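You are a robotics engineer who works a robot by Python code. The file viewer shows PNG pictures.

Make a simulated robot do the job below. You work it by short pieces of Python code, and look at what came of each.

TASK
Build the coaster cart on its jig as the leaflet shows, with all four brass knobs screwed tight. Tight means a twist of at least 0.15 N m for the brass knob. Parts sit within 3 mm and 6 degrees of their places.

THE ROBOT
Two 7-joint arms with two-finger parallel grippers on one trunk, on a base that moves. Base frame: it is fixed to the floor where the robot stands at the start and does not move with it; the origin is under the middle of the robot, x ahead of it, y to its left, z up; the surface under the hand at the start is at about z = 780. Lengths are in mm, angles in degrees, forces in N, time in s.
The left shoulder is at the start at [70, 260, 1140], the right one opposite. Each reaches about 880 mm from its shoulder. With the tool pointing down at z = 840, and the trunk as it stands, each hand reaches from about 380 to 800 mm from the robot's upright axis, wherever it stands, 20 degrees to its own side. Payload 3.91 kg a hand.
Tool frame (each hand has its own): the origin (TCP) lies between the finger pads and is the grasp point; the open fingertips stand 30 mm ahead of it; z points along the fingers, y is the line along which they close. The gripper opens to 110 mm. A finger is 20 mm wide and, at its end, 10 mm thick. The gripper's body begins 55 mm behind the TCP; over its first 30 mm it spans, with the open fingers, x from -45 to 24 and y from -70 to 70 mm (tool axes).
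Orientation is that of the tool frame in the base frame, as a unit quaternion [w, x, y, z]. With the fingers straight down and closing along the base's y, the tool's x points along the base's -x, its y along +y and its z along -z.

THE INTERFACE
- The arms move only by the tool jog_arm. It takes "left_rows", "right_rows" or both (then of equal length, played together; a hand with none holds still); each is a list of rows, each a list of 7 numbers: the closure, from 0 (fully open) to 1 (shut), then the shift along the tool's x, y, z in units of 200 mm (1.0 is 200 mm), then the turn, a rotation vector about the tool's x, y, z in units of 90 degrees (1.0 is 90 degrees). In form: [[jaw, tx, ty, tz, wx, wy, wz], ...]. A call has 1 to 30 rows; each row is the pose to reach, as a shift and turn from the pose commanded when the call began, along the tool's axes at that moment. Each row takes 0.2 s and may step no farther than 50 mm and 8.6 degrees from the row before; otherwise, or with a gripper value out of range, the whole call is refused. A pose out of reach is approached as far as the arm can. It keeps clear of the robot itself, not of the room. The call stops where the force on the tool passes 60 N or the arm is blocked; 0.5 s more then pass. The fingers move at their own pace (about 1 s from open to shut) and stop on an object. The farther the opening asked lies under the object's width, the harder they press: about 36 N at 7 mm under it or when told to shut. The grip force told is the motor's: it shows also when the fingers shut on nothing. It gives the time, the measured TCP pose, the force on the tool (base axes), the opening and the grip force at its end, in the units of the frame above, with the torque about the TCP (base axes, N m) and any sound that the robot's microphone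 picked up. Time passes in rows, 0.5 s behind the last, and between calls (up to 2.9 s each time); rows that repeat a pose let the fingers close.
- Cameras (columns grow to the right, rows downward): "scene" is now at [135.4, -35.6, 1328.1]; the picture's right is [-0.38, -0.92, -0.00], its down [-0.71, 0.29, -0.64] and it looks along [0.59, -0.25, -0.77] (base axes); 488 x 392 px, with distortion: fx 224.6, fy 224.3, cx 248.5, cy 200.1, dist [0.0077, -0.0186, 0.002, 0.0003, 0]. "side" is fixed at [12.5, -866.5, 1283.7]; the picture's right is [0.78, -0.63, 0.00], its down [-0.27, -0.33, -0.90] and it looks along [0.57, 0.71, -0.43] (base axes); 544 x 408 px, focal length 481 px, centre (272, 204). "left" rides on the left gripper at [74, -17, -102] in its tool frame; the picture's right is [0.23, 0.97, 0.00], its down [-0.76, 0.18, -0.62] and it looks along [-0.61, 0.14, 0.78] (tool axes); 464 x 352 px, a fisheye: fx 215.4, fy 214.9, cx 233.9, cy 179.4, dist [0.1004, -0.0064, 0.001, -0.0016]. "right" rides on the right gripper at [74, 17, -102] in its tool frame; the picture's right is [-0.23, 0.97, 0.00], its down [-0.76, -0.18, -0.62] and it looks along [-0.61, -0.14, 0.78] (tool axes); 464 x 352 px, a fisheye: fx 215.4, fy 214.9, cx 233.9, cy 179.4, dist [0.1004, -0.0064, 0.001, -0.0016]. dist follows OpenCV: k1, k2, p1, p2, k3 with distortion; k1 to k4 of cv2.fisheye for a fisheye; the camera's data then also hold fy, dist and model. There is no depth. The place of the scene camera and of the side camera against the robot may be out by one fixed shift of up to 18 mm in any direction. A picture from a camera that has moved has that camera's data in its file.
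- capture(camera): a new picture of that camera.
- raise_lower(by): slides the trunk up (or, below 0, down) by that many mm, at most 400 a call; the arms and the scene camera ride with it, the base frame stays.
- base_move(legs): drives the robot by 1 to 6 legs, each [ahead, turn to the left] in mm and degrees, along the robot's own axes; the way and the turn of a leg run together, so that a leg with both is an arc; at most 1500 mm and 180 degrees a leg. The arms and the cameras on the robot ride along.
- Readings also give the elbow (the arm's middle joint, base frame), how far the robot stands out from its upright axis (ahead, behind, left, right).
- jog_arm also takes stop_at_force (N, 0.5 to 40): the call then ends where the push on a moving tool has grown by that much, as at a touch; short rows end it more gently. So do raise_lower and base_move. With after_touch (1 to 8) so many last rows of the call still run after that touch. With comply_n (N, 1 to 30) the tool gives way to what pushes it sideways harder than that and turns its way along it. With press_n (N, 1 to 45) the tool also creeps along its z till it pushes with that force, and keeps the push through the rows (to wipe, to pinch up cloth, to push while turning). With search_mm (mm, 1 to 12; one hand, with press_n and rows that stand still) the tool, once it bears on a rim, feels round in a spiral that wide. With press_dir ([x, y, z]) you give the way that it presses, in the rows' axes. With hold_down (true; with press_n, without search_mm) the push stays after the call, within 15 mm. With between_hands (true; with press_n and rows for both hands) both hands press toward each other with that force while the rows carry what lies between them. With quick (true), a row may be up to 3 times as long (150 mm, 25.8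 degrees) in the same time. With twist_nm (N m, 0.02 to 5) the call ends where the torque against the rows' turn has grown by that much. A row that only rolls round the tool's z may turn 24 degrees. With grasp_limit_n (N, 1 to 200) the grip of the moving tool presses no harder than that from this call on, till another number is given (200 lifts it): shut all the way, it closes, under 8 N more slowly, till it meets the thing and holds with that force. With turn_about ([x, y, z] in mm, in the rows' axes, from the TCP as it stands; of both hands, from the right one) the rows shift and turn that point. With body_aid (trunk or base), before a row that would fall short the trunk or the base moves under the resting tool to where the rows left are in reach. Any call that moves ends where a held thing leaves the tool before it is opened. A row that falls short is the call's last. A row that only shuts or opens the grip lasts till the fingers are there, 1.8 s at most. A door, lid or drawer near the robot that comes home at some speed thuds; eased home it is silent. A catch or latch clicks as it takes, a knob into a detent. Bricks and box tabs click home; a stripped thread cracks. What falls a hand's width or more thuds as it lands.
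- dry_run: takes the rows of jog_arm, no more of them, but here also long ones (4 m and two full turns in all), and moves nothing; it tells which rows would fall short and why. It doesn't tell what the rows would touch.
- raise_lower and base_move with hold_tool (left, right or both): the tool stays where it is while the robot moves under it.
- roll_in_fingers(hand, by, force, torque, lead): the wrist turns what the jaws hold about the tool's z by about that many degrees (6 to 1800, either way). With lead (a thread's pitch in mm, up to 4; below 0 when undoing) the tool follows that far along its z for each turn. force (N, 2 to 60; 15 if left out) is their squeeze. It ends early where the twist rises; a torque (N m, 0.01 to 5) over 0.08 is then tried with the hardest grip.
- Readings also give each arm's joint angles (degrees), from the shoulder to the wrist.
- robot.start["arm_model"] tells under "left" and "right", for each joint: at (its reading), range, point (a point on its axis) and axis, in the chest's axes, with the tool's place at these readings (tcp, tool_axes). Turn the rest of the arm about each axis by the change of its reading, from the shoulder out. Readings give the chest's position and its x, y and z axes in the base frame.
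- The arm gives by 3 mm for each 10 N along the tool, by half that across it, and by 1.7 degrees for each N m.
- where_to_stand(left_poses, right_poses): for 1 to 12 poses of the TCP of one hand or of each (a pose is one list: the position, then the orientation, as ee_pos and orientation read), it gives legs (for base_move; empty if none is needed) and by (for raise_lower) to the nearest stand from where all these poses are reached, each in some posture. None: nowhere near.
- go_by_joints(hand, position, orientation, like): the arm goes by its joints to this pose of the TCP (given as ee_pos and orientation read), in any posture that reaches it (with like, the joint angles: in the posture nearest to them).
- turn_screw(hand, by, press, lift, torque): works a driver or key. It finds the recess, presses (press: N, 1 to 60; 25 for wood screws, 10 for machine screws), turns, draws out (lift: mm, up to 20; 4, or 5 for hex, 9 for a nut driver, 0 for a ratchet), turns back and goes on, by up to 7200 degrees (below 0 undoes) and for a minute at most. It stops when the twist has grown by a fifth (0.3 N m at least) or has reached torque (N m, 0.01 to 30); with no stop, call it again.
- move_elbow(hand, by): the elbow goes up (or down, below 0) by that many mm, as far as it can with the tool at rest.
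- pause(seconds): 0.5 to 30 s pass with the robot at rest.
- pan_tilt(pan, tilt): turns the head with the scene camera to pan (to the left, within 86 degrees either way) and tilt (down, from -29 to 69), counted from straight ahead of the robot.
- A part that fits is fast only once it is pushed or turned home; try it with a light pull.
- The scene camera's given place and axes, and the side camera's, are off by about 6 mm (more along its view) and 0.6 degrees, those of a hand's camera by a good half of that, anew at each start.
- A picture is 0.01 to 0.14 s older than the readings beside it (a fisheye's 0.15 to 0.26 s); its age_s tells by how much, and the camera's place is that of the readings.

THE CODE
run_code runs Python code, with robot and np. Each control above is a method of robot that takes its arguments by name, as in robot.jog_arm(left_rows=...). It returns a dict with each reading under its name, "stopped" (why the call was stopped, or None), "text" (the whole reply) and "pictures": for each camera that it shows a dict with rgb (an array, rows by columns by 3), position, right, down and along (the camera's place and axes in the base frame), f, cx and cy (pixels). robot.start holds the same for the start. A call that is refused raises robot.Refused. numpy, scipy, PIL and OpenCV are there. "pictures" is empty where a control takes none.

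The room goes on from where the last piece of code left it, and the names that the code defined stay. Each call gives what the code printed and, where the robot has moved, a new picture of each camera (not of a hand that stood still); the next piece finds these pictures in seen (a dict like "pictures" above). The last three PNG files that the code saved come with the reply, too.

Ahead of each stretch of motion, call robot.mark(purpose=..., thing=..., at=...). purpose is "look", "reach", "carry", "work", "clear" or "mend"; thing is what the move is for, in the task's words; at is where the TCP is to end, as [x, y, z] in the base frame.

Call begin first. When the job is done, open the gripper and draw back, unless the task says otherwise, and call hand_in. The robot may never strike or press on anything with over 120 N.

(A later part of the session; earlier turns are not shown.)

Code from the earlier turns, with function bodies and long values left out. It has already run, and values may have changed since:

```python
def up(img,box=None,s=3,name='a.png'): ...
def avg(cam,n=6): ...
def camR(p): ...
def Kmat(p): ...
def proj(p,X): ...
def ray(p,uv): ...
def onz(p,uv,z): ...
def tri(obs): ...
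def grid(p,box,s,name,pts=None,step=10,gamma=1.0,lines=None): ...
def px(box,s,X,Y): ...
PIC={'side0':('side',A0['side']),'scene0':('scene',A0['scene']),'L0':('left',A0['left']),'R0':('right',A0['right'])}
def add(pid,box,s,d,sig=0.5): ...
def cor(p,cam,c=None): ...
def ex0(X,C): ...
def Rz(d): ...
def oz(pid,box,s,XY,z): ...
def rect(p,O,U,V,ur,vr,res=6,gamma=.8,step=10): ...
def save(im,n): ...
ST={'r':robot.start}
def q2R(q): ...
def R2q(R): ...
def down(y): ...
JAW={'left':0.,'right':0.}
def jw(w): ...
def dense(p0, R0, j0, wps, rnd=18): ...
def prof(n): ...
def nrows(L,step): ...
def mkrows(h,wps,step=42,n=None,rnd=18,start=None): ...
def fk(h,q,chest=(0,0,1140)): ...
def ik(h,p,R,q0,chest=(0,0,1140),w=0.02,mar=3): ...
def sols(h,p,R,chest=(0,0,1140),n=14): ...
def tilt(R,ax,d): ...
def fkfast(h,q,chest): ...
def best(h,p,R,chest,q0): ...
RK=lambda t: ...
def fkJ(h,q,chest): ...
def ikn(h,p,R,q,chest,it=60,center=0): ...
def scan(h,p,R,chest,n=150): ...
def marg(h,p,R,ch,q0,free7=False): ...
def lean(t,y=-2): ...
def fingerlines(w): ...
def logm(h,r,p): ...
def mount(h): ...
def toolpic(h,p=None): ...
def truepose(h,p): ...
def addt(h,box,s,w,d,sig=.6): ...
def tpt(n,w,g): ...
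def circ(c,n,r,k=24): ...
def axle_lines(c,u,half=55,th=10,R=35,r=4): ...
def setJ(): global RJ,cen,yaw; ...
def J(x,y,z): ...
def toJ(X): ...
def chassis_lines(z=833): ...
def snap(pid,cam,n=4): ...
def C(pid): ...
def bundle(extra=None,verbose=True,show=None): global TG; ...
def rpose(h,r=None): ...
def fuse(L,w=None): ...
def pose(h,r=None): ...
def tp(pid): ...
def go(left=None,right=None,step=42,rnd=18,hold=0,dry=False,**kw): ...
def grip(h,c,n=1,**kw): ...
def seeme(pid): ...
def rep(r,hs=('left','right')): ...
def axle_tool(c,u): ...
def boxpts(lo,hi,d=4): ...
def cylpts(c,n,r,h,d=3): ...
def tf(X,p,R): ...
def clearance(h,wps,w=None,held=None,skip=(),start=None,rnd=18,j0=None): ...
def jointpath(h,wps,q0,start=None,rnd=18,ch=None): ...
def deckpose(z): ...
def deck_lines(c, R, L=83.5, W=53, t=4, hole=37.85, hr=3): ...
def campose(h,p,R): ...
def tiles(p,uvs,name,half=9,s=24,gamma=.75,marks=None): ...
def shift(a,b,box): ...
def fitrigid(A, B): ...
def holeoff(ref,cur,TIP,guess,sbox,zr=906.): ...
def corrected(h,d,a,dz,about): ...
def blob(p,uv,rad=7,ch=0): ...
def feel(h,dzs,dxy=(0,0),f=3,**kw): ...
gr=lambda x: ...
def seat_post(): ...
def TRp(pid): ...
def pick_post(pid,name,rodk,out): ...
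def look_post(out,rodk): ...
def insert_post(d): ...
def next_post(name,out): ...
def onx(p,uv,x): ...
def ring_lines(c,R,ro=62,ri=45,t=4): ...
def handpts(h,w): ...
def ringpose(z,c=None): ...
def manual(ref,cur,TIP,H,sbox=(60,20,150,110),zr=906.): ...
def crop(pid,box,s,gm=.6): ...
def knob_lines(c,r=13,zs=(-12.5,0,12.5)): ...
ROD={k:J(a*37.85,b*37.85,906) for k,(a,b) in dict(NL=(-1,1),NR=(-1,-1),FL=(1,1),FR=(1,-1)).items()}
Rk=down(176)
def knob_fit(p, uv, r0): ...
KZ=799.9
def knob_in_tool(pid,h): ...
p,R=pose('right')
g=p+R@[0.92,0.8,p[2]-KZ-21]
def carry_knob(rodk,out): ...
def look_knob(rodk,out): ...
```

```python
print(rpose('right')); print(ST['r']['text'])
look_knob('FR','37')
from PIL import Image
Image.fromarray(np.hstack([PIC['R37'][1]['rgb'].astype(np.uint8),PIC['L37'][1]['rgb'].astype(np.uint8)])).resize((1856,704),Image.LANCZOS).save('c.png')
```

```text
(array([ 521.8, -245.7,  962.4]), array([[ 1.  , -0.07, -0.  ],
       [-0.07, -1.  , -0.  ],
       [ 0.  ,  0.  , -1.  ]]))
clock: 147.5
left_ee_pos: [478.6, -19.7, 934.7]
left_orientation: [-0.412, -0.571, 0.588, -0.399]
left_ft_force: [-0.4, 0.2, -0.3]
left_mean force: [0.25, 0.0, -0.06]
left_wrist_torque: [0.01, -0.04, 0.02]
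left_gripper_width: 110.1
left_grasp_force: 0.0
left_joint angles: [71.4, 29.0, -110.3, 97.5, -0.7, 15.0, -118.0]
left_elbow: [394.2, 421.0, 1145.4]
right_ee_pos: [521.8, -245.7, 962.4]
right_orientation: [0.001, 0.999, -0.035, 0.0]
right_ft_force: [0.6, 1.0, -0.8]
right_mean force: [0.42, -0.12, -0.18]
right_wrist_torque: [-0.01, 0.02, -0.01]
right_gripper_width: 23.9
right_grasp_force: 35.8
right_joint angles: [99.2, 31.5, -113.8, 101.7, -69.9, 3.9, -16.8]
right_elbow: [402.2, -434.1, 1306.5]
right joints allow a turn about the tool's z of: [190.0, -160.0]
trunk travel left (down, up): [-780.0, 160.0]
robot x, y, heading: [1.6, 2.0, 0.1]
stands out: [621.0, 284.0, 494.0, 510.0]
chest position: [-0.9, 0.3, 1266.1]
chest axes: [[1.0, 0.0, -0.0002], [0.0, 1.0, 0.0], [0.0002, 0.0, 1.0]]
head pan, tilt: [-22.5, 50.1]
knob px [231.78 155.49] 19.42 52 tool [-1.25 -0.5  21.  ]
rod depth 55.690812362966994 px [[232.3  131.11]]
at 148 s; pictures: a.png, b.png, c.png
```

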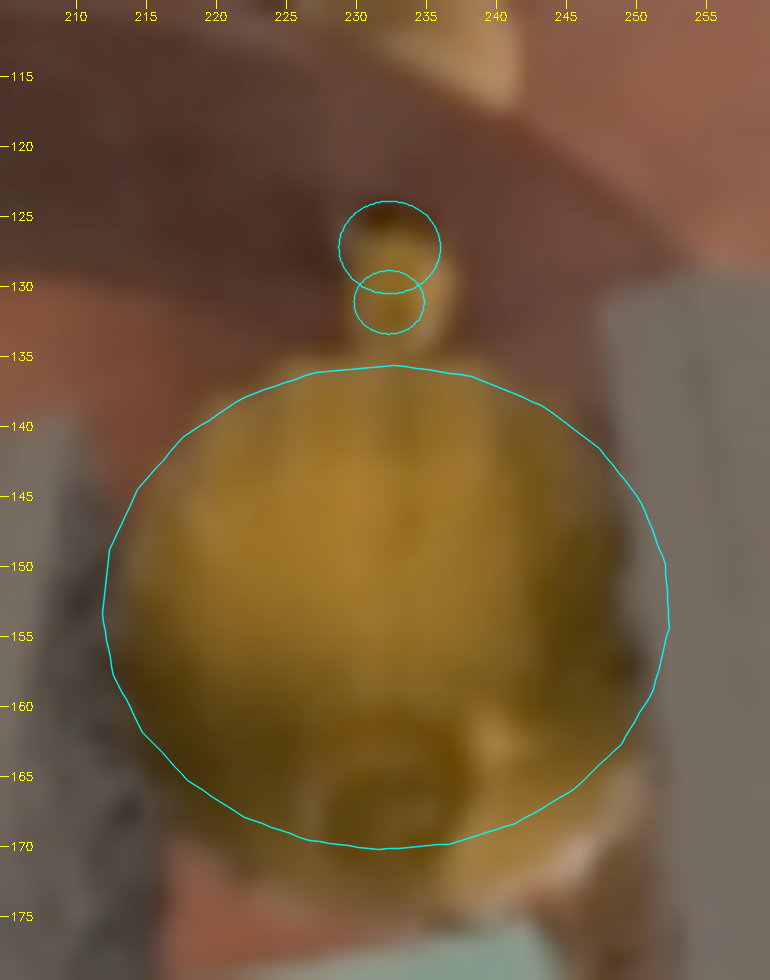

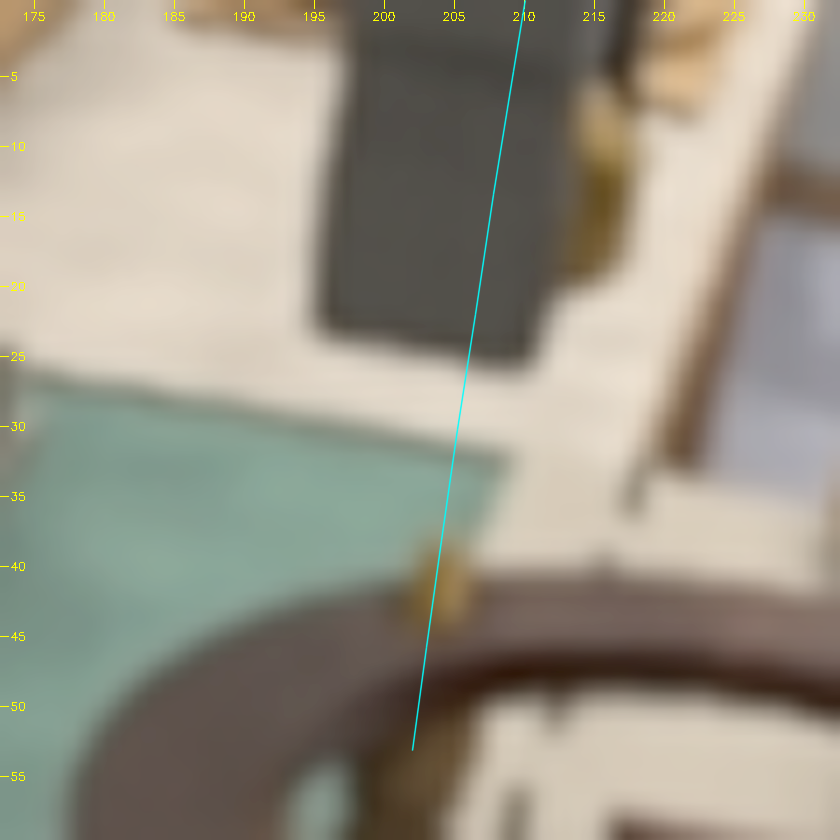

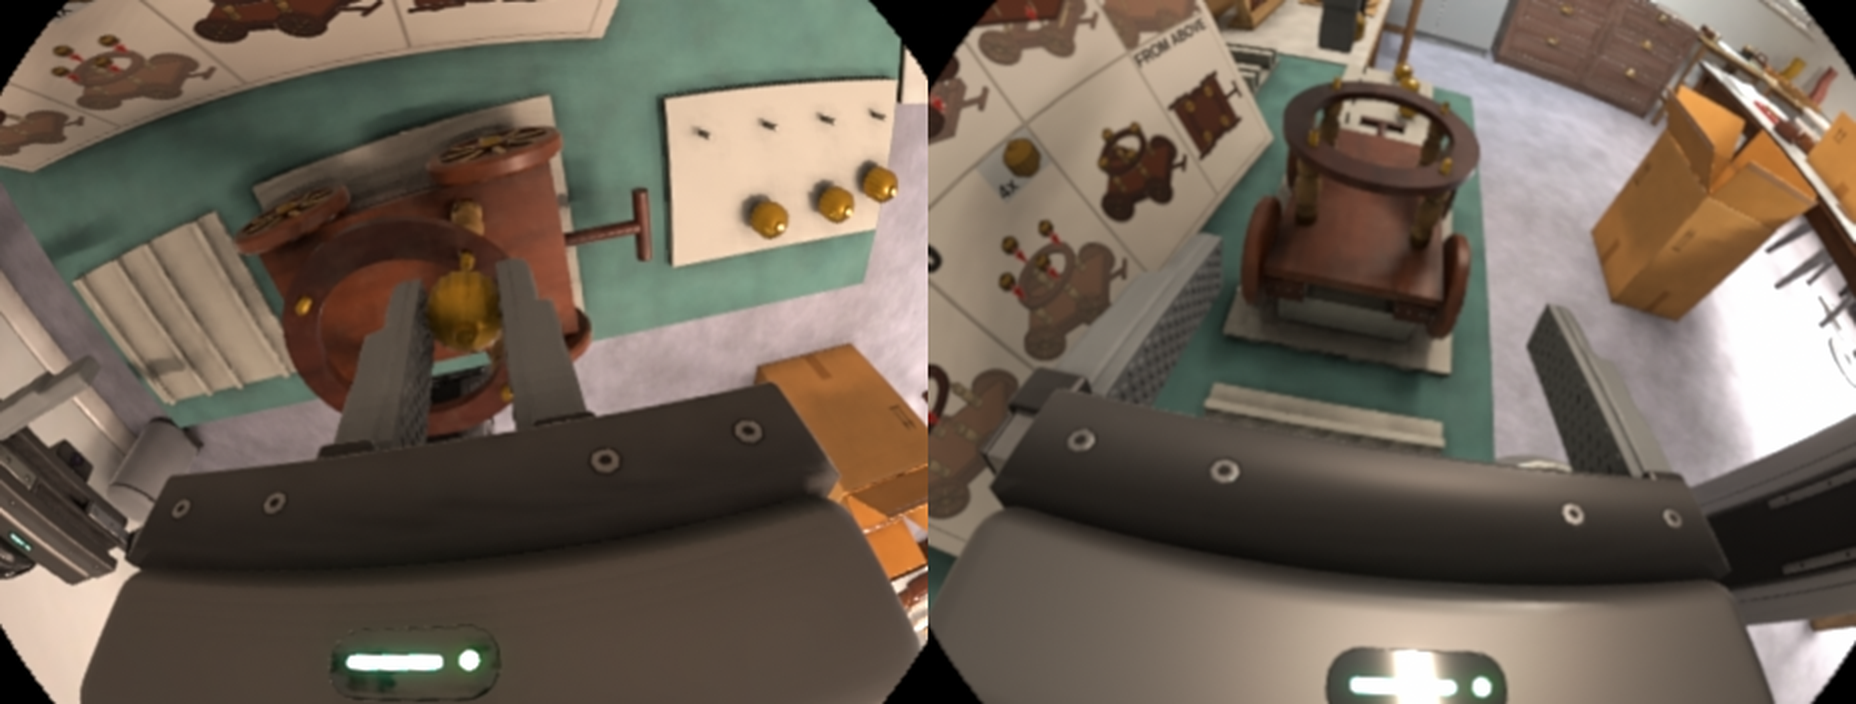

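```python
p0,R0=pose('right')
dz=[4,9,14,17,19,20.5,22,23,24,25,26,27,28]
fr=[.3,.7,1]+[1]*10
rows=[[1.0]+[float(x) for x in R0.T@np.array([-0.2*f,-0.6*f,-k])/200]+[0.,0.,0.] for k,f in zip(dz,fr)]
r=robot.jog_arm(right_rows=rows,stop_at_force=3); rep(r,['right'])
print(r['text'])
snap('R38','right',8); snap('L38','left',8); snap('side38','side',6)
T=TRp('R38')
grid(T,(205,110,260,180),14,'a.png',gamma=.7,step=5,lines=[circ([0,0,21],[0,0,1],13.4)])
u_,v_=proj(C('L38'),ROD['FR'])[0].astype(int)
grid(C('L38'),(u_-30,max(0,v_-50),u_+30,v_+20),14,'b.png',gamma=.7,step=5,lines=[[ROD['FR']-[0,0,20],ROD['FR']+[0,0,60]]])
```

```text
t 150.4 stopped: None
right [ 521.5 -245.3  935.3] x [0.998, -0.07, 0.0] z [-0.0, -0.002, -1.0] F [-0.7, -0.2, -0.1] T [0.02, 0.01, 0.03] w 23.9 g 36.4 q [96.1, 31.1, -114.6, 99.9, -68.1, 1.5, -18.0]
  > right joints allow a turn about the tool's z of: [190.0, -160.0]
clock: 150.4
left_ee_pos: [478.7, -19.7, 934.6]
left_orientation: [-0.412, -0.571, 0.588, -0.399]
left_ft_force: [-0.5, 0.6, 0.7]
left_wrist_torque: [0.0, -0.06, -0.01]
left_gripper_width: 110.1
left_grasp_force: 0.1
left_joint angles: [71.4, 29.0, -110.3, 97.5, -0.7, 15.0, -118.0]
left_elbow: [394.2, 421.0, 1145.4]
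right_ee_pos: [521.5, -245.3, 935.3]
right_orientation: [0.001, 0.999, -0.035, 0.0]
right_ft_force: [-0.7, -0.2, -0.1]
right_wrist_torque: [0.02, 0.01, 0.03]
right_gripper_width: 23.9
right_grasp_force: 36.4
right_joint angles: [96.1, 31.1, -114.6, 99.9, -68.1, 1.5, -18.0]
right_elbow: [407.3, -433.5, 1290.8]
right joints allow a turn about the tool's z of: [190.0, -160.0]
trunk travel left (down, up): [-780.0, 160.0]
robot x, y, heading: [1.6, 2.0, 0.1]
stands out: [621.0, 284.0, 494.0, 509.0]
chest position: [-0.8, 0.3, 1266.1]
chest axes: [[1.0, 0.0, -0.0003], [0.0, 1.0, 0.0001], [0.0003, -0.0001, 1.0]]
head pan, tilt: [-22.5, 50.1]
at 150 s; pictures: scene, right, side, a.png, b.png
```

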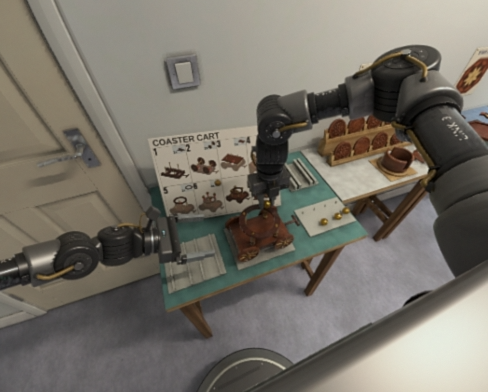

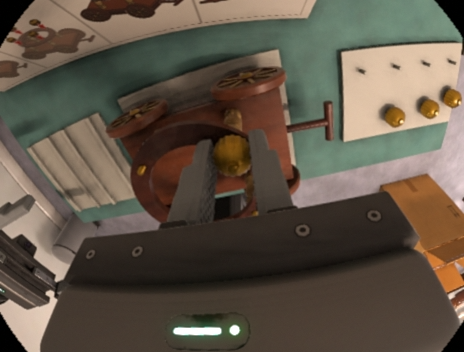

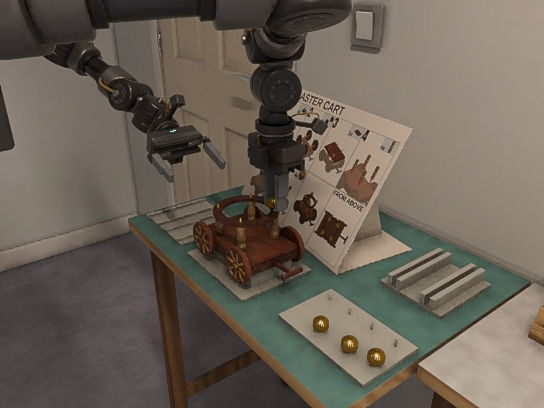

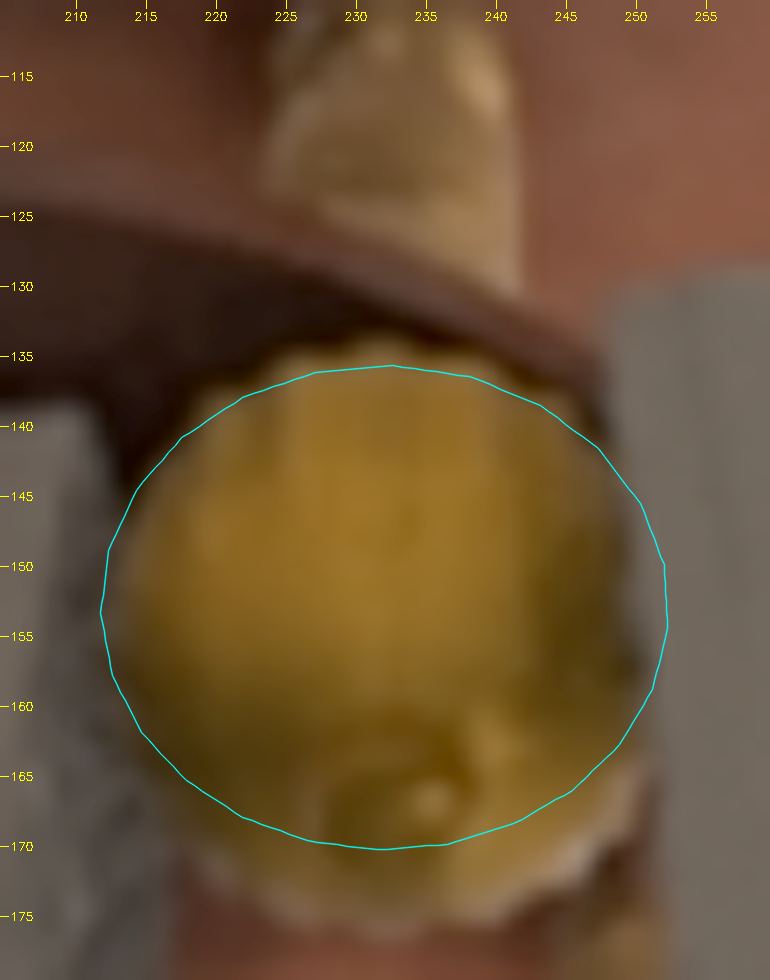

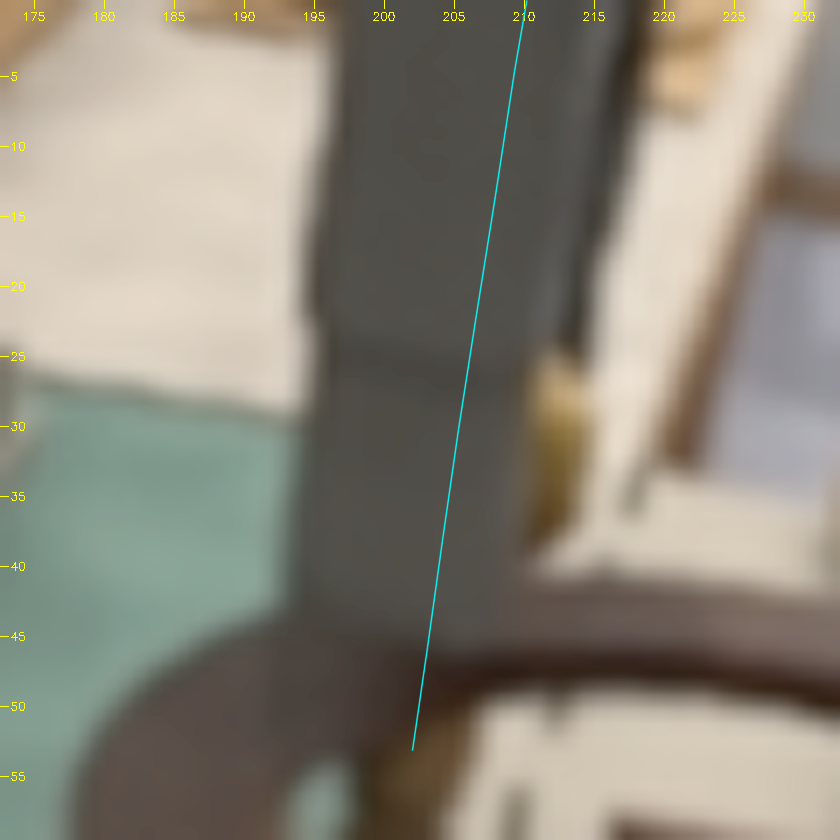

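```python
snap('S38','scene',6)
u_,v_=proj(C('side38'),ROD['FR'])[0].astype(int); print(u_,v_)
grid(C('side38'),(u_-25,v_-30,u_+25,v_+25),16,'a.png',gamma=.7,step=5,lines=[[ROD['FR']-[0,0,7.5],ROD['FR']]])
u_,v_=proj(C('S38'),ROD['FR'])[0].astype(int); print(u_,v_)
grid(C('S38'),(u_-20,v_-20,u_+20,v_+20),18,'b.png',gamma=.7,step=5)
```

```text
273 206
265 205
at 150 s; pictures: a.png, b.png
```

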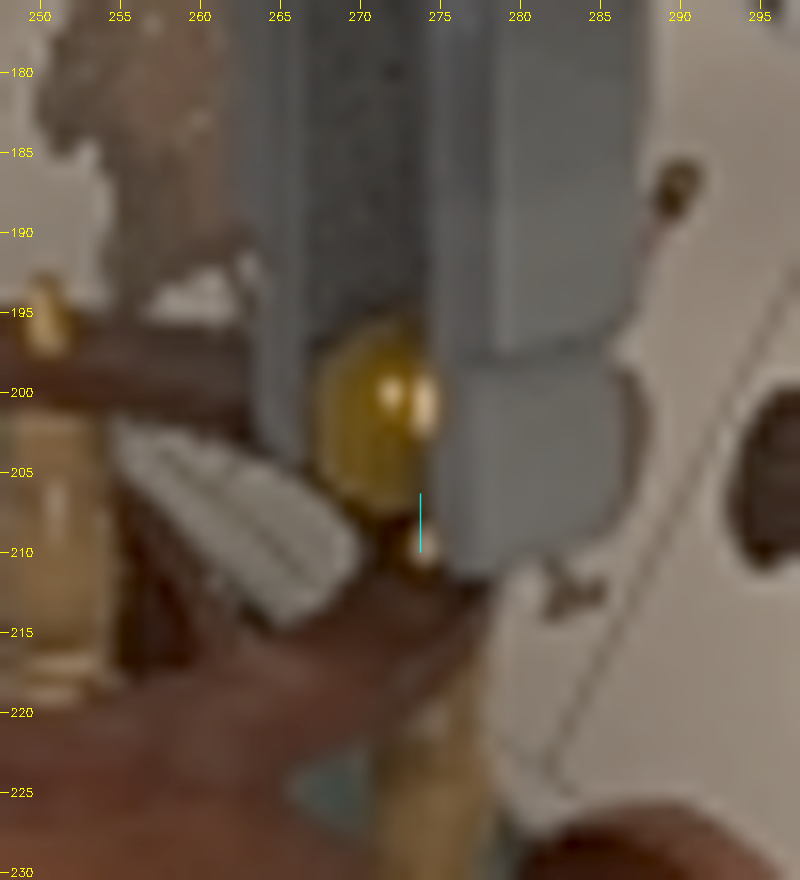

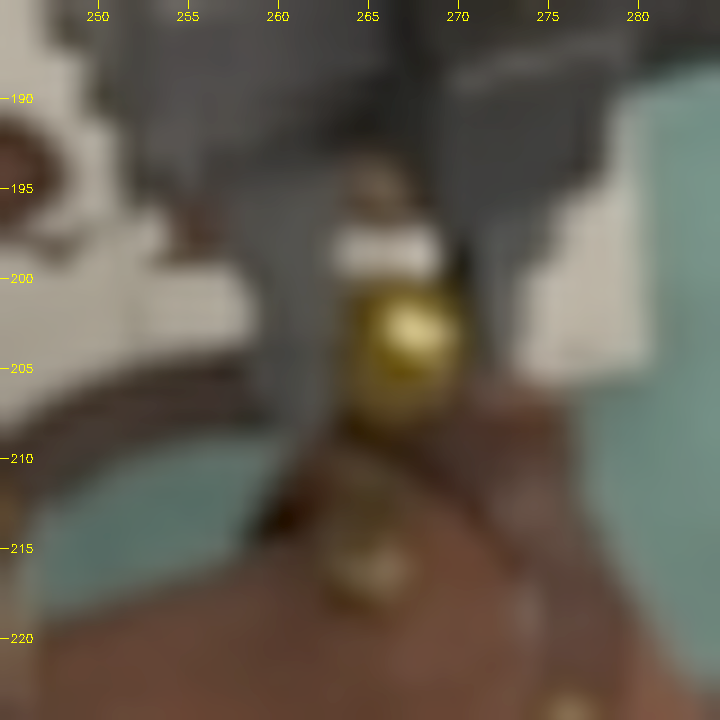

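```python
r=feel('right',[0.7,1.4,2.1,2.8,3.5,4.2],f=2.5)
print(r['stopped'], r['right_ee_pos'], r['right_ft_force'])
snap('R39','right',8); snap('L39','left',8); snap('side39','side',6)
u_,v_=proj(C('side39'),ROD['FR'])[0].astype(int)
grid(C('side39'),(u_-25,v_-30,u_+25,v_+25),16,'a.png',gamma=.7,step=5,lines=[[ROD['FR']-[0,0,7.5],ROD['FR']]])
u_,v_=proj(C('L39'),ROD['FR'])[0].astype(int)
grid(C('L39'),(u_-30,max(0,v_-50),u_+30,v_+20),14,'b.png',gamma=.7,step=5,lines=[[ROD['FR']-[0,0,20],ROD['FR']+[0,0,60]]])
grid(TRp('R39'),(205,110,260,180),14,'c.png',gamma=.7,step=5,lines=[circ([0,0,21],[0,0,1],13.4)])
```

```text
t 151.9 stopped: stopped in row 5 (right hand): the force on the tool changed by as much as was asked; the commanded pose now lies on the row's line, as far along as the tool got
right [ 521.5 -245.3  933.8] x [0.998, -0.07, 0.0] z [0.0, -0.0, -1.0] F [-0.3, -0.3, 0.4] T [0.05, 0.01, 0.04] w 23.9 g 35.7 q [95.8, 31.2, -114.6, 99.8, -68.0, 1.4, -18.1]
  > right joints allow a turn about the tool's z of: [190.0, -160.0]
  > stopped in row 5 (right hand): the force on the tool changed by as much as was asked; the commanded pose now lies on the row's line, as far along as the tool got
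stopped in row 5 (right hand): the force on the tool changed by as much as was asked; the commanded pose now lies on the row's line, as far along as the tool got [521.5, -245.3, 933.8] [-0.3, -0.3, 0.4]
at 152 s; pictures: scene, side, a.png, b.png, c.png
```

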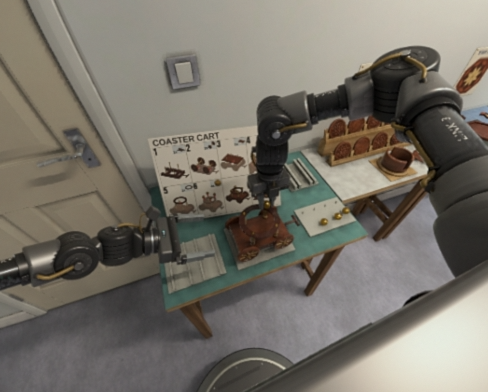

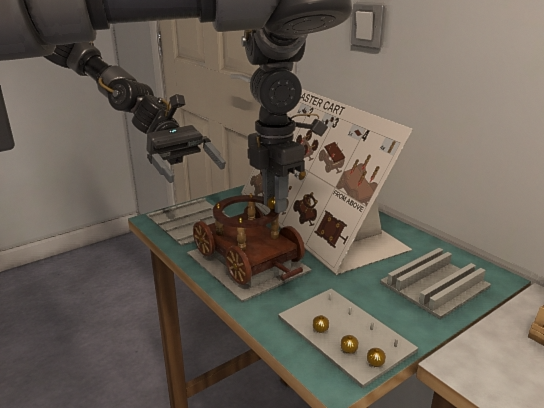

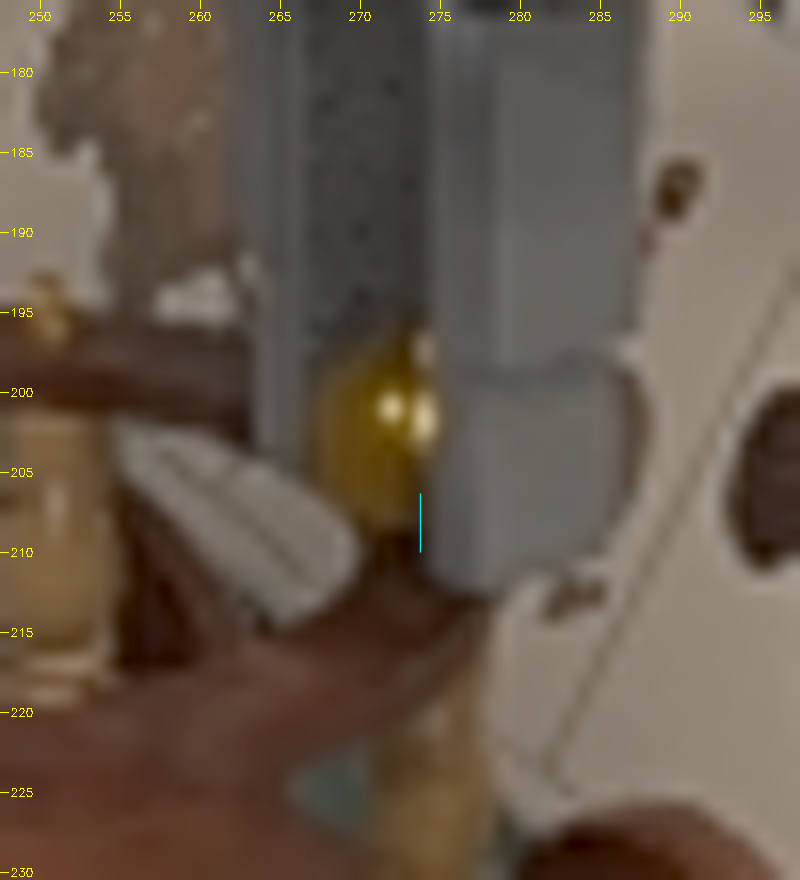

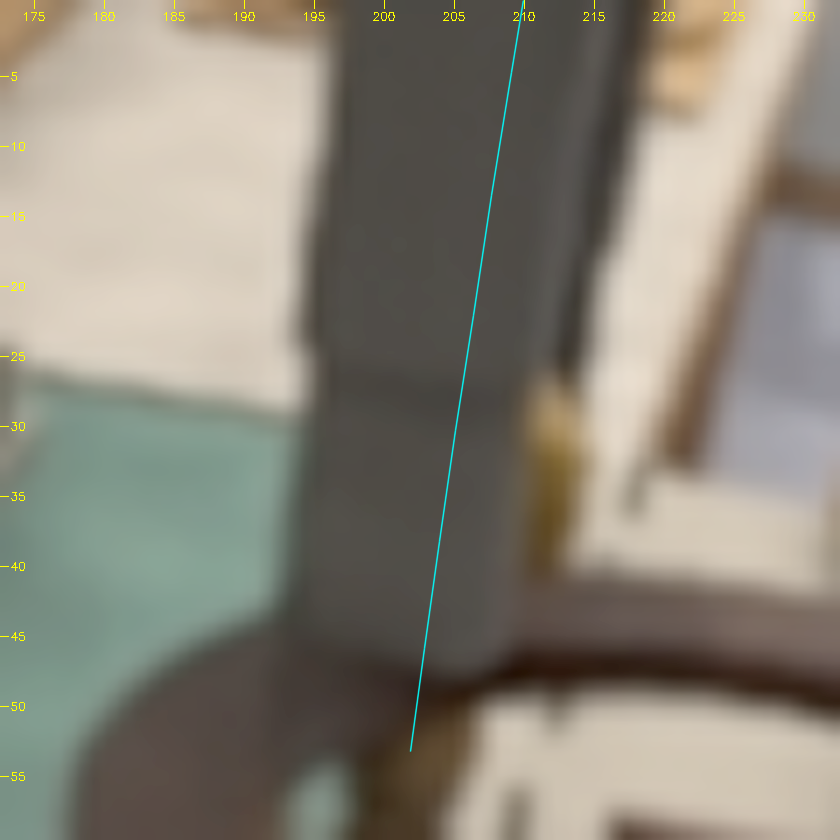

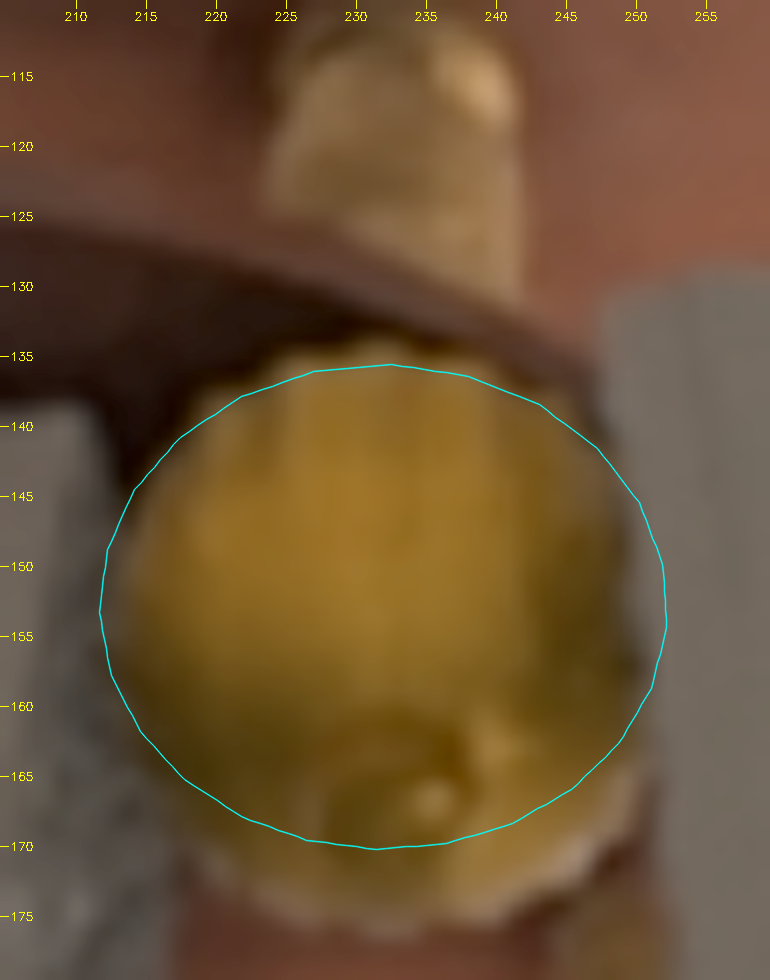

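```python
p,R=pose('right')
robot.mark(purpose='work',thing='brass knob',at=[float(p[0]),float(p[1]),float(p[2]-3)])
ang=[8,26,48,70,92,114,136,156,168]
rows=[[1.0,0,0,0,0,0,a/90] for a in ang]
r=robot.jog_arm(right_rows=rows,press_n=4,twist_nm=0.12); rep(r,['right'])
print(r['text'])
snap('R40','right',8); snap('L40','left',8); snap('side40','side',6)
u_,v_=proj(C('side40'),ROD['FR'])[0].astype(int)
grid(C('side40'),(u_-25,v_-30,u_+25,v_+25),16,'a.png',gamma=.7,step=5,lines=[[ROD['FR']-[0,0,7.5],ROD['FR']]])
u_,v_=proj(C('L40'),ROD['FR'])[0].astype(int)
grid(C('L40'),(u_-30,max(0,v_-50),u_+30,v_+20),14,'b.png',gamma=.7,step=5,lines=[[ROD['FR']-[0,0,20],ROD['FR']+[0,0,60]]])
grid(TRp('R40'),(205,110,260,180),14,'c.png',gamma=.7,step=5,lines=[circ([0,0,21],[0,0,1],13.4)])
```

```text
t 154.1 stopped: None
right [ 518.8 -245.7  933.3] x [-0.99, -0.144, 0.002] z [-0.002, -0.002, -1.0] F [-3.7, -0.4, 2.6] T [0.02, 0.01, 0.05] w 23.9 g 35.7 q [83.8, 33.4, -93.4, 97.3, -84.1, -5.9, 145.6]
  > right joints allow a turn about the tool's z of: [20.0, -330.0]
clock: 154.1
left_ee_pos: [478.0, -19.7, 935.0]
left_orientation: [-0.412, -0.57, 0.588, -0.399]
left_ft_force: [-0.5, 0.2, -0.2]
left_wrist_torque: [-0.01, 0.03, -0.01]
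left_gripper_width: 110.1
left_grasp_force: 0.0
left_joint angles: [71.4, 29.0, -110.3, 97.5, -0.7, 15.0, -118.1]
left_elbow: [394.2, 421.0, 1145.4]
right_ee_pos: [518.8, -245.7, 933.3]
right_orientation: [-0.001, -0.072, 0.997, -0.001]
right_ft_force: [-3.7, -0.4, 2.6]
right_wrist_torque: [0.02, 0.01, 0.05]
right_gripper_width: 23.9
right_grasp_force: 35.7
right_joint angles: [83.8, 33.4, -93.4, 97.3, -84.1, -5.9, 145.6]
right_elbow: [404.8, -443.4, 1226.0]
right joints allow a turn about the tool's z of: [20.0, -330.0]
trunk travel left (down, up): [-776.0, 164.0]
robot x, y, heading: [1.6, 2.0, 0.1]
stands out: [584.0, 284.0, 494.0, 511.0]
chest position: [-1.3, -0.4, 1265.6]
chest axes: [[1.0, 0.0, 0.0005], [0.0, 1.0, 0.0001], [-0.0005, -0.0001, 1.0]]
head pan, tilt: [-22.5, 50.1]
at 154 s; pictures: scene, right, side, a.png, b.png, c.png
```

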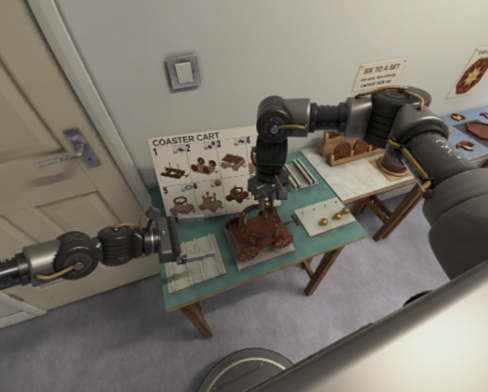

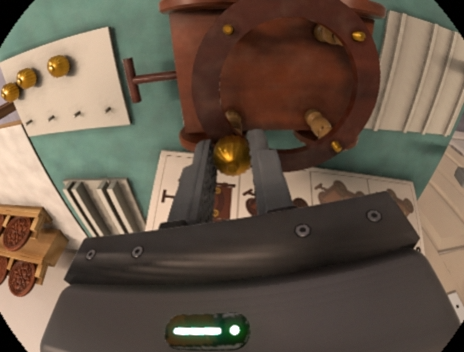

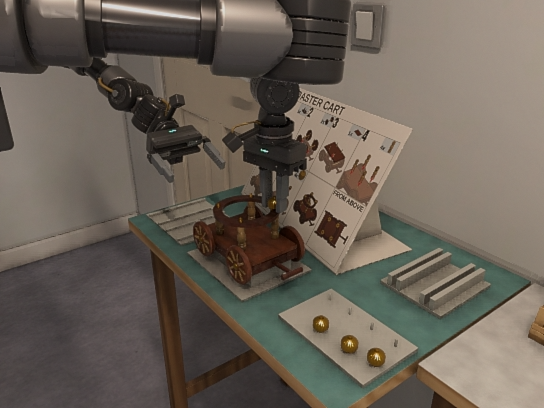

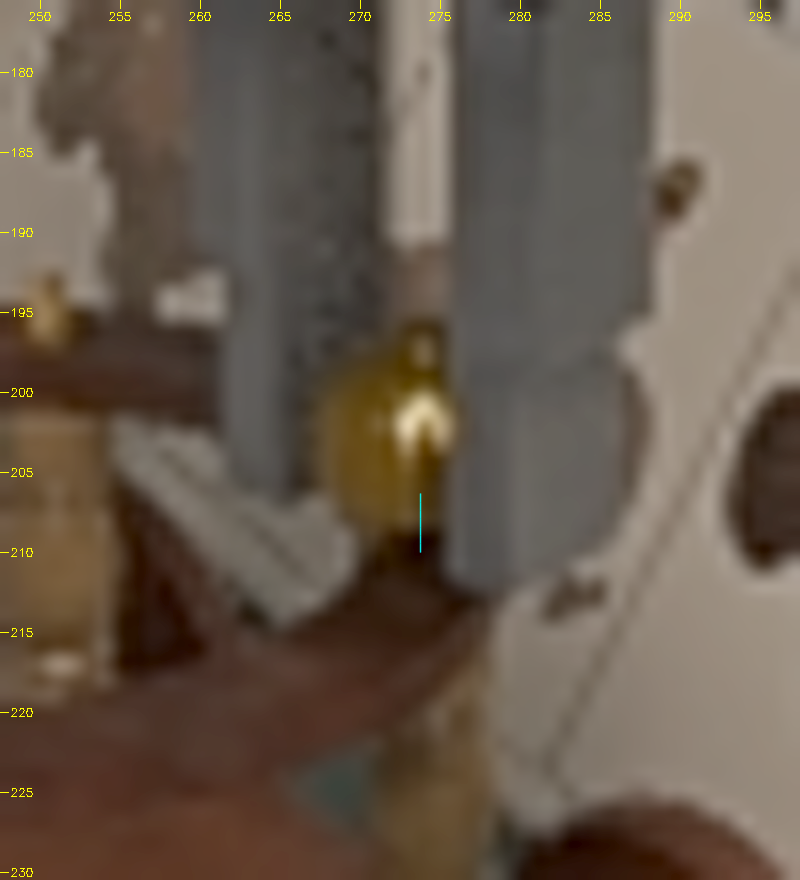

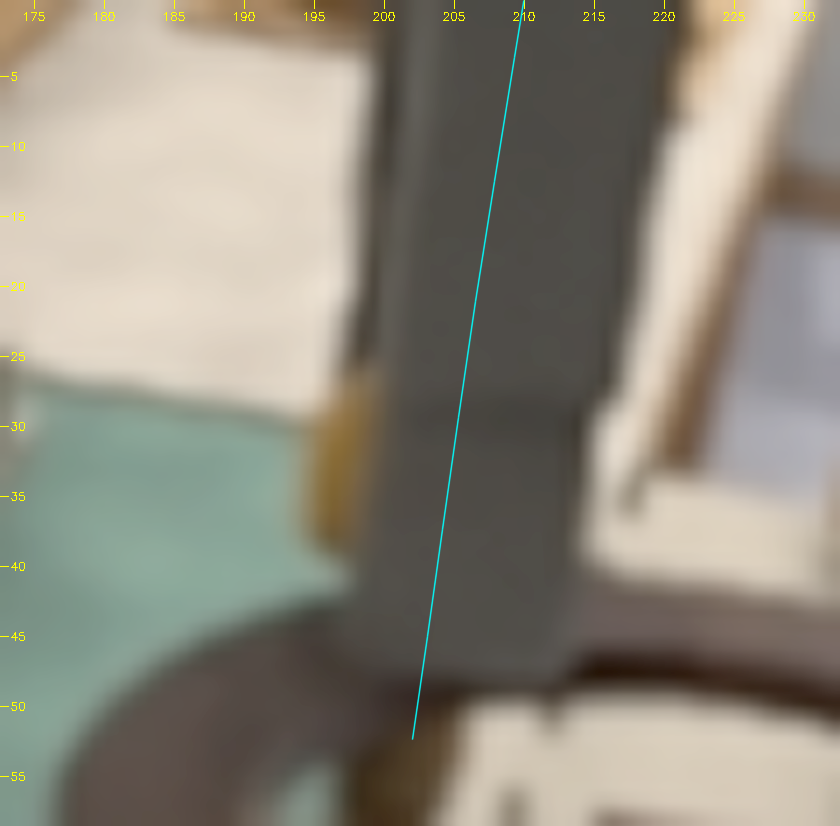

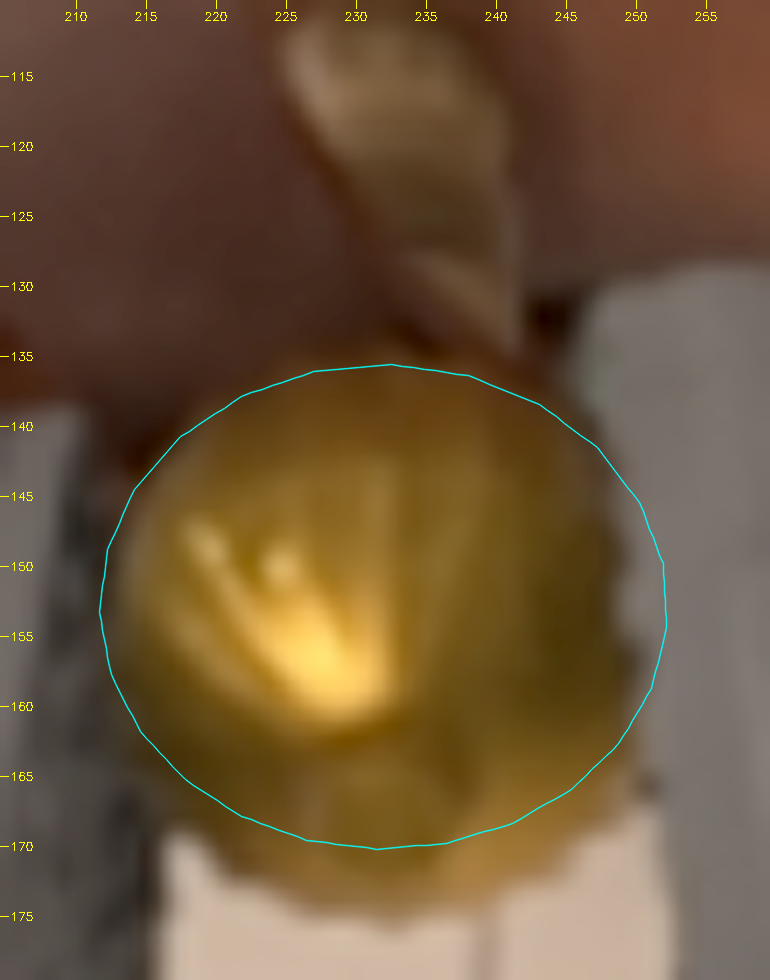

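```python
r=robot.roll_in_fingers(hand='right',by=1800,force=15,torque=0.25,lead=0.6)
print(r['text']); rep(r,['right'])
def look_s(rodk,out):
    snap('R'+out,'right',8); snap('L'+out,'left',8); snap('side'+out,'side',8)
    u_,v_=proj(C('side'+out),ROD[rodk])[0].astype(int)
    grid(C('side'+out),(u_-25,v_-30,u_+25,v_+25),16,'a.png',gamma=.7,step=5,lines=[[ROD[rodk]-[0,0,7.5],ROD[rodk]]])
    u_,v_=proj(C('L'+out),ROD[rodk])[0].astype(int)
    grid(C('L'+out),(u_-30,max(0,v_-40),u_+30,v_+25),14,'b.png',gamma=.7,step=5,lines=[[ROD[rodk]-[0,0,7.5],ROD[rodk]+[0,0,60]]])
    grid(TRp('R'+out),(200,110,265,185),13,'c.png',gamma=.7,step=5,lines=[circ([0,0,21],[0,0,1],13.4)])
look_s('FR','41')
```

```text
clock: 220.7
left_ee_pos: [478.6, -19.7, 934.7]
left_orientation: [-0.411, -0.571, 0.588, -0.399]
left_ft_force: [-0.6, 0.1, 0.5]
left_mean force: [-0.21, 0.02, -0.02]
left_wrist_torque: [0.0, -0.03, -0.01]
left_gripper_width: 110.1
left_grasp_force: 0.0
left_joint angles: [71.2, 28.9, -110.4, 97.3, -0.6, 15.1, -118.2]
left_elbow: [393.4, 418.0, 1146.6]
right_ee_pos: [520.1, -246.4, 931.3]
right_orientation: [-0.003, -0.066, 0.998, -0.001]
right_ft_force: [0.7, 0.0, -0.2]
right_mean force: [-0.18, -0.03, 0.01]
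right_wrist_torque: [-0.04, 0.01, -0.02]
right_gripper_width: 38.4
right_grasp_force: 0.0
right_joint angles: [83.6, 33.4, -94.0, 96.9, -83.5, -5.9, 145.8]
right_elbow: [398.0, -442.5, 1229.3]
trunk travel left (down, up): [-776.0, 164.0]
robot x, y, heading: [1.6, 2.0, 0.1]
stands out: [586.0, 284.0, 494.0, 512.0]
chest position: [-0.1, -1.6, 1268.5]
chest axes: [[1.0, 0.0, -0.0002], [0.0, 1.0, 0.0], [0.0002, 0.0, 1.0]]
head pan, tilt: [-22.5, 50.1]
fingers rolled: 1080.0
strokes: 7
t 220.7 stopped: None
right [ 520.1 -246.4  931.3] x [-0.991, -0.132, 0.006] z [-0.006, -0.002, -1.0] F [0.7, 0.0, -0.2] T [-0.04, 0.01, -0.02] w 38.4 g 0.0 q [83.6, 33.4, -94.0, 96.9, -83.5, -5.9, 145.8]
  > fingers rolled: 1080.0
  > strokes: 7
at 221 s; pictures: scene, right, side, a.png, b.png, c.png
```

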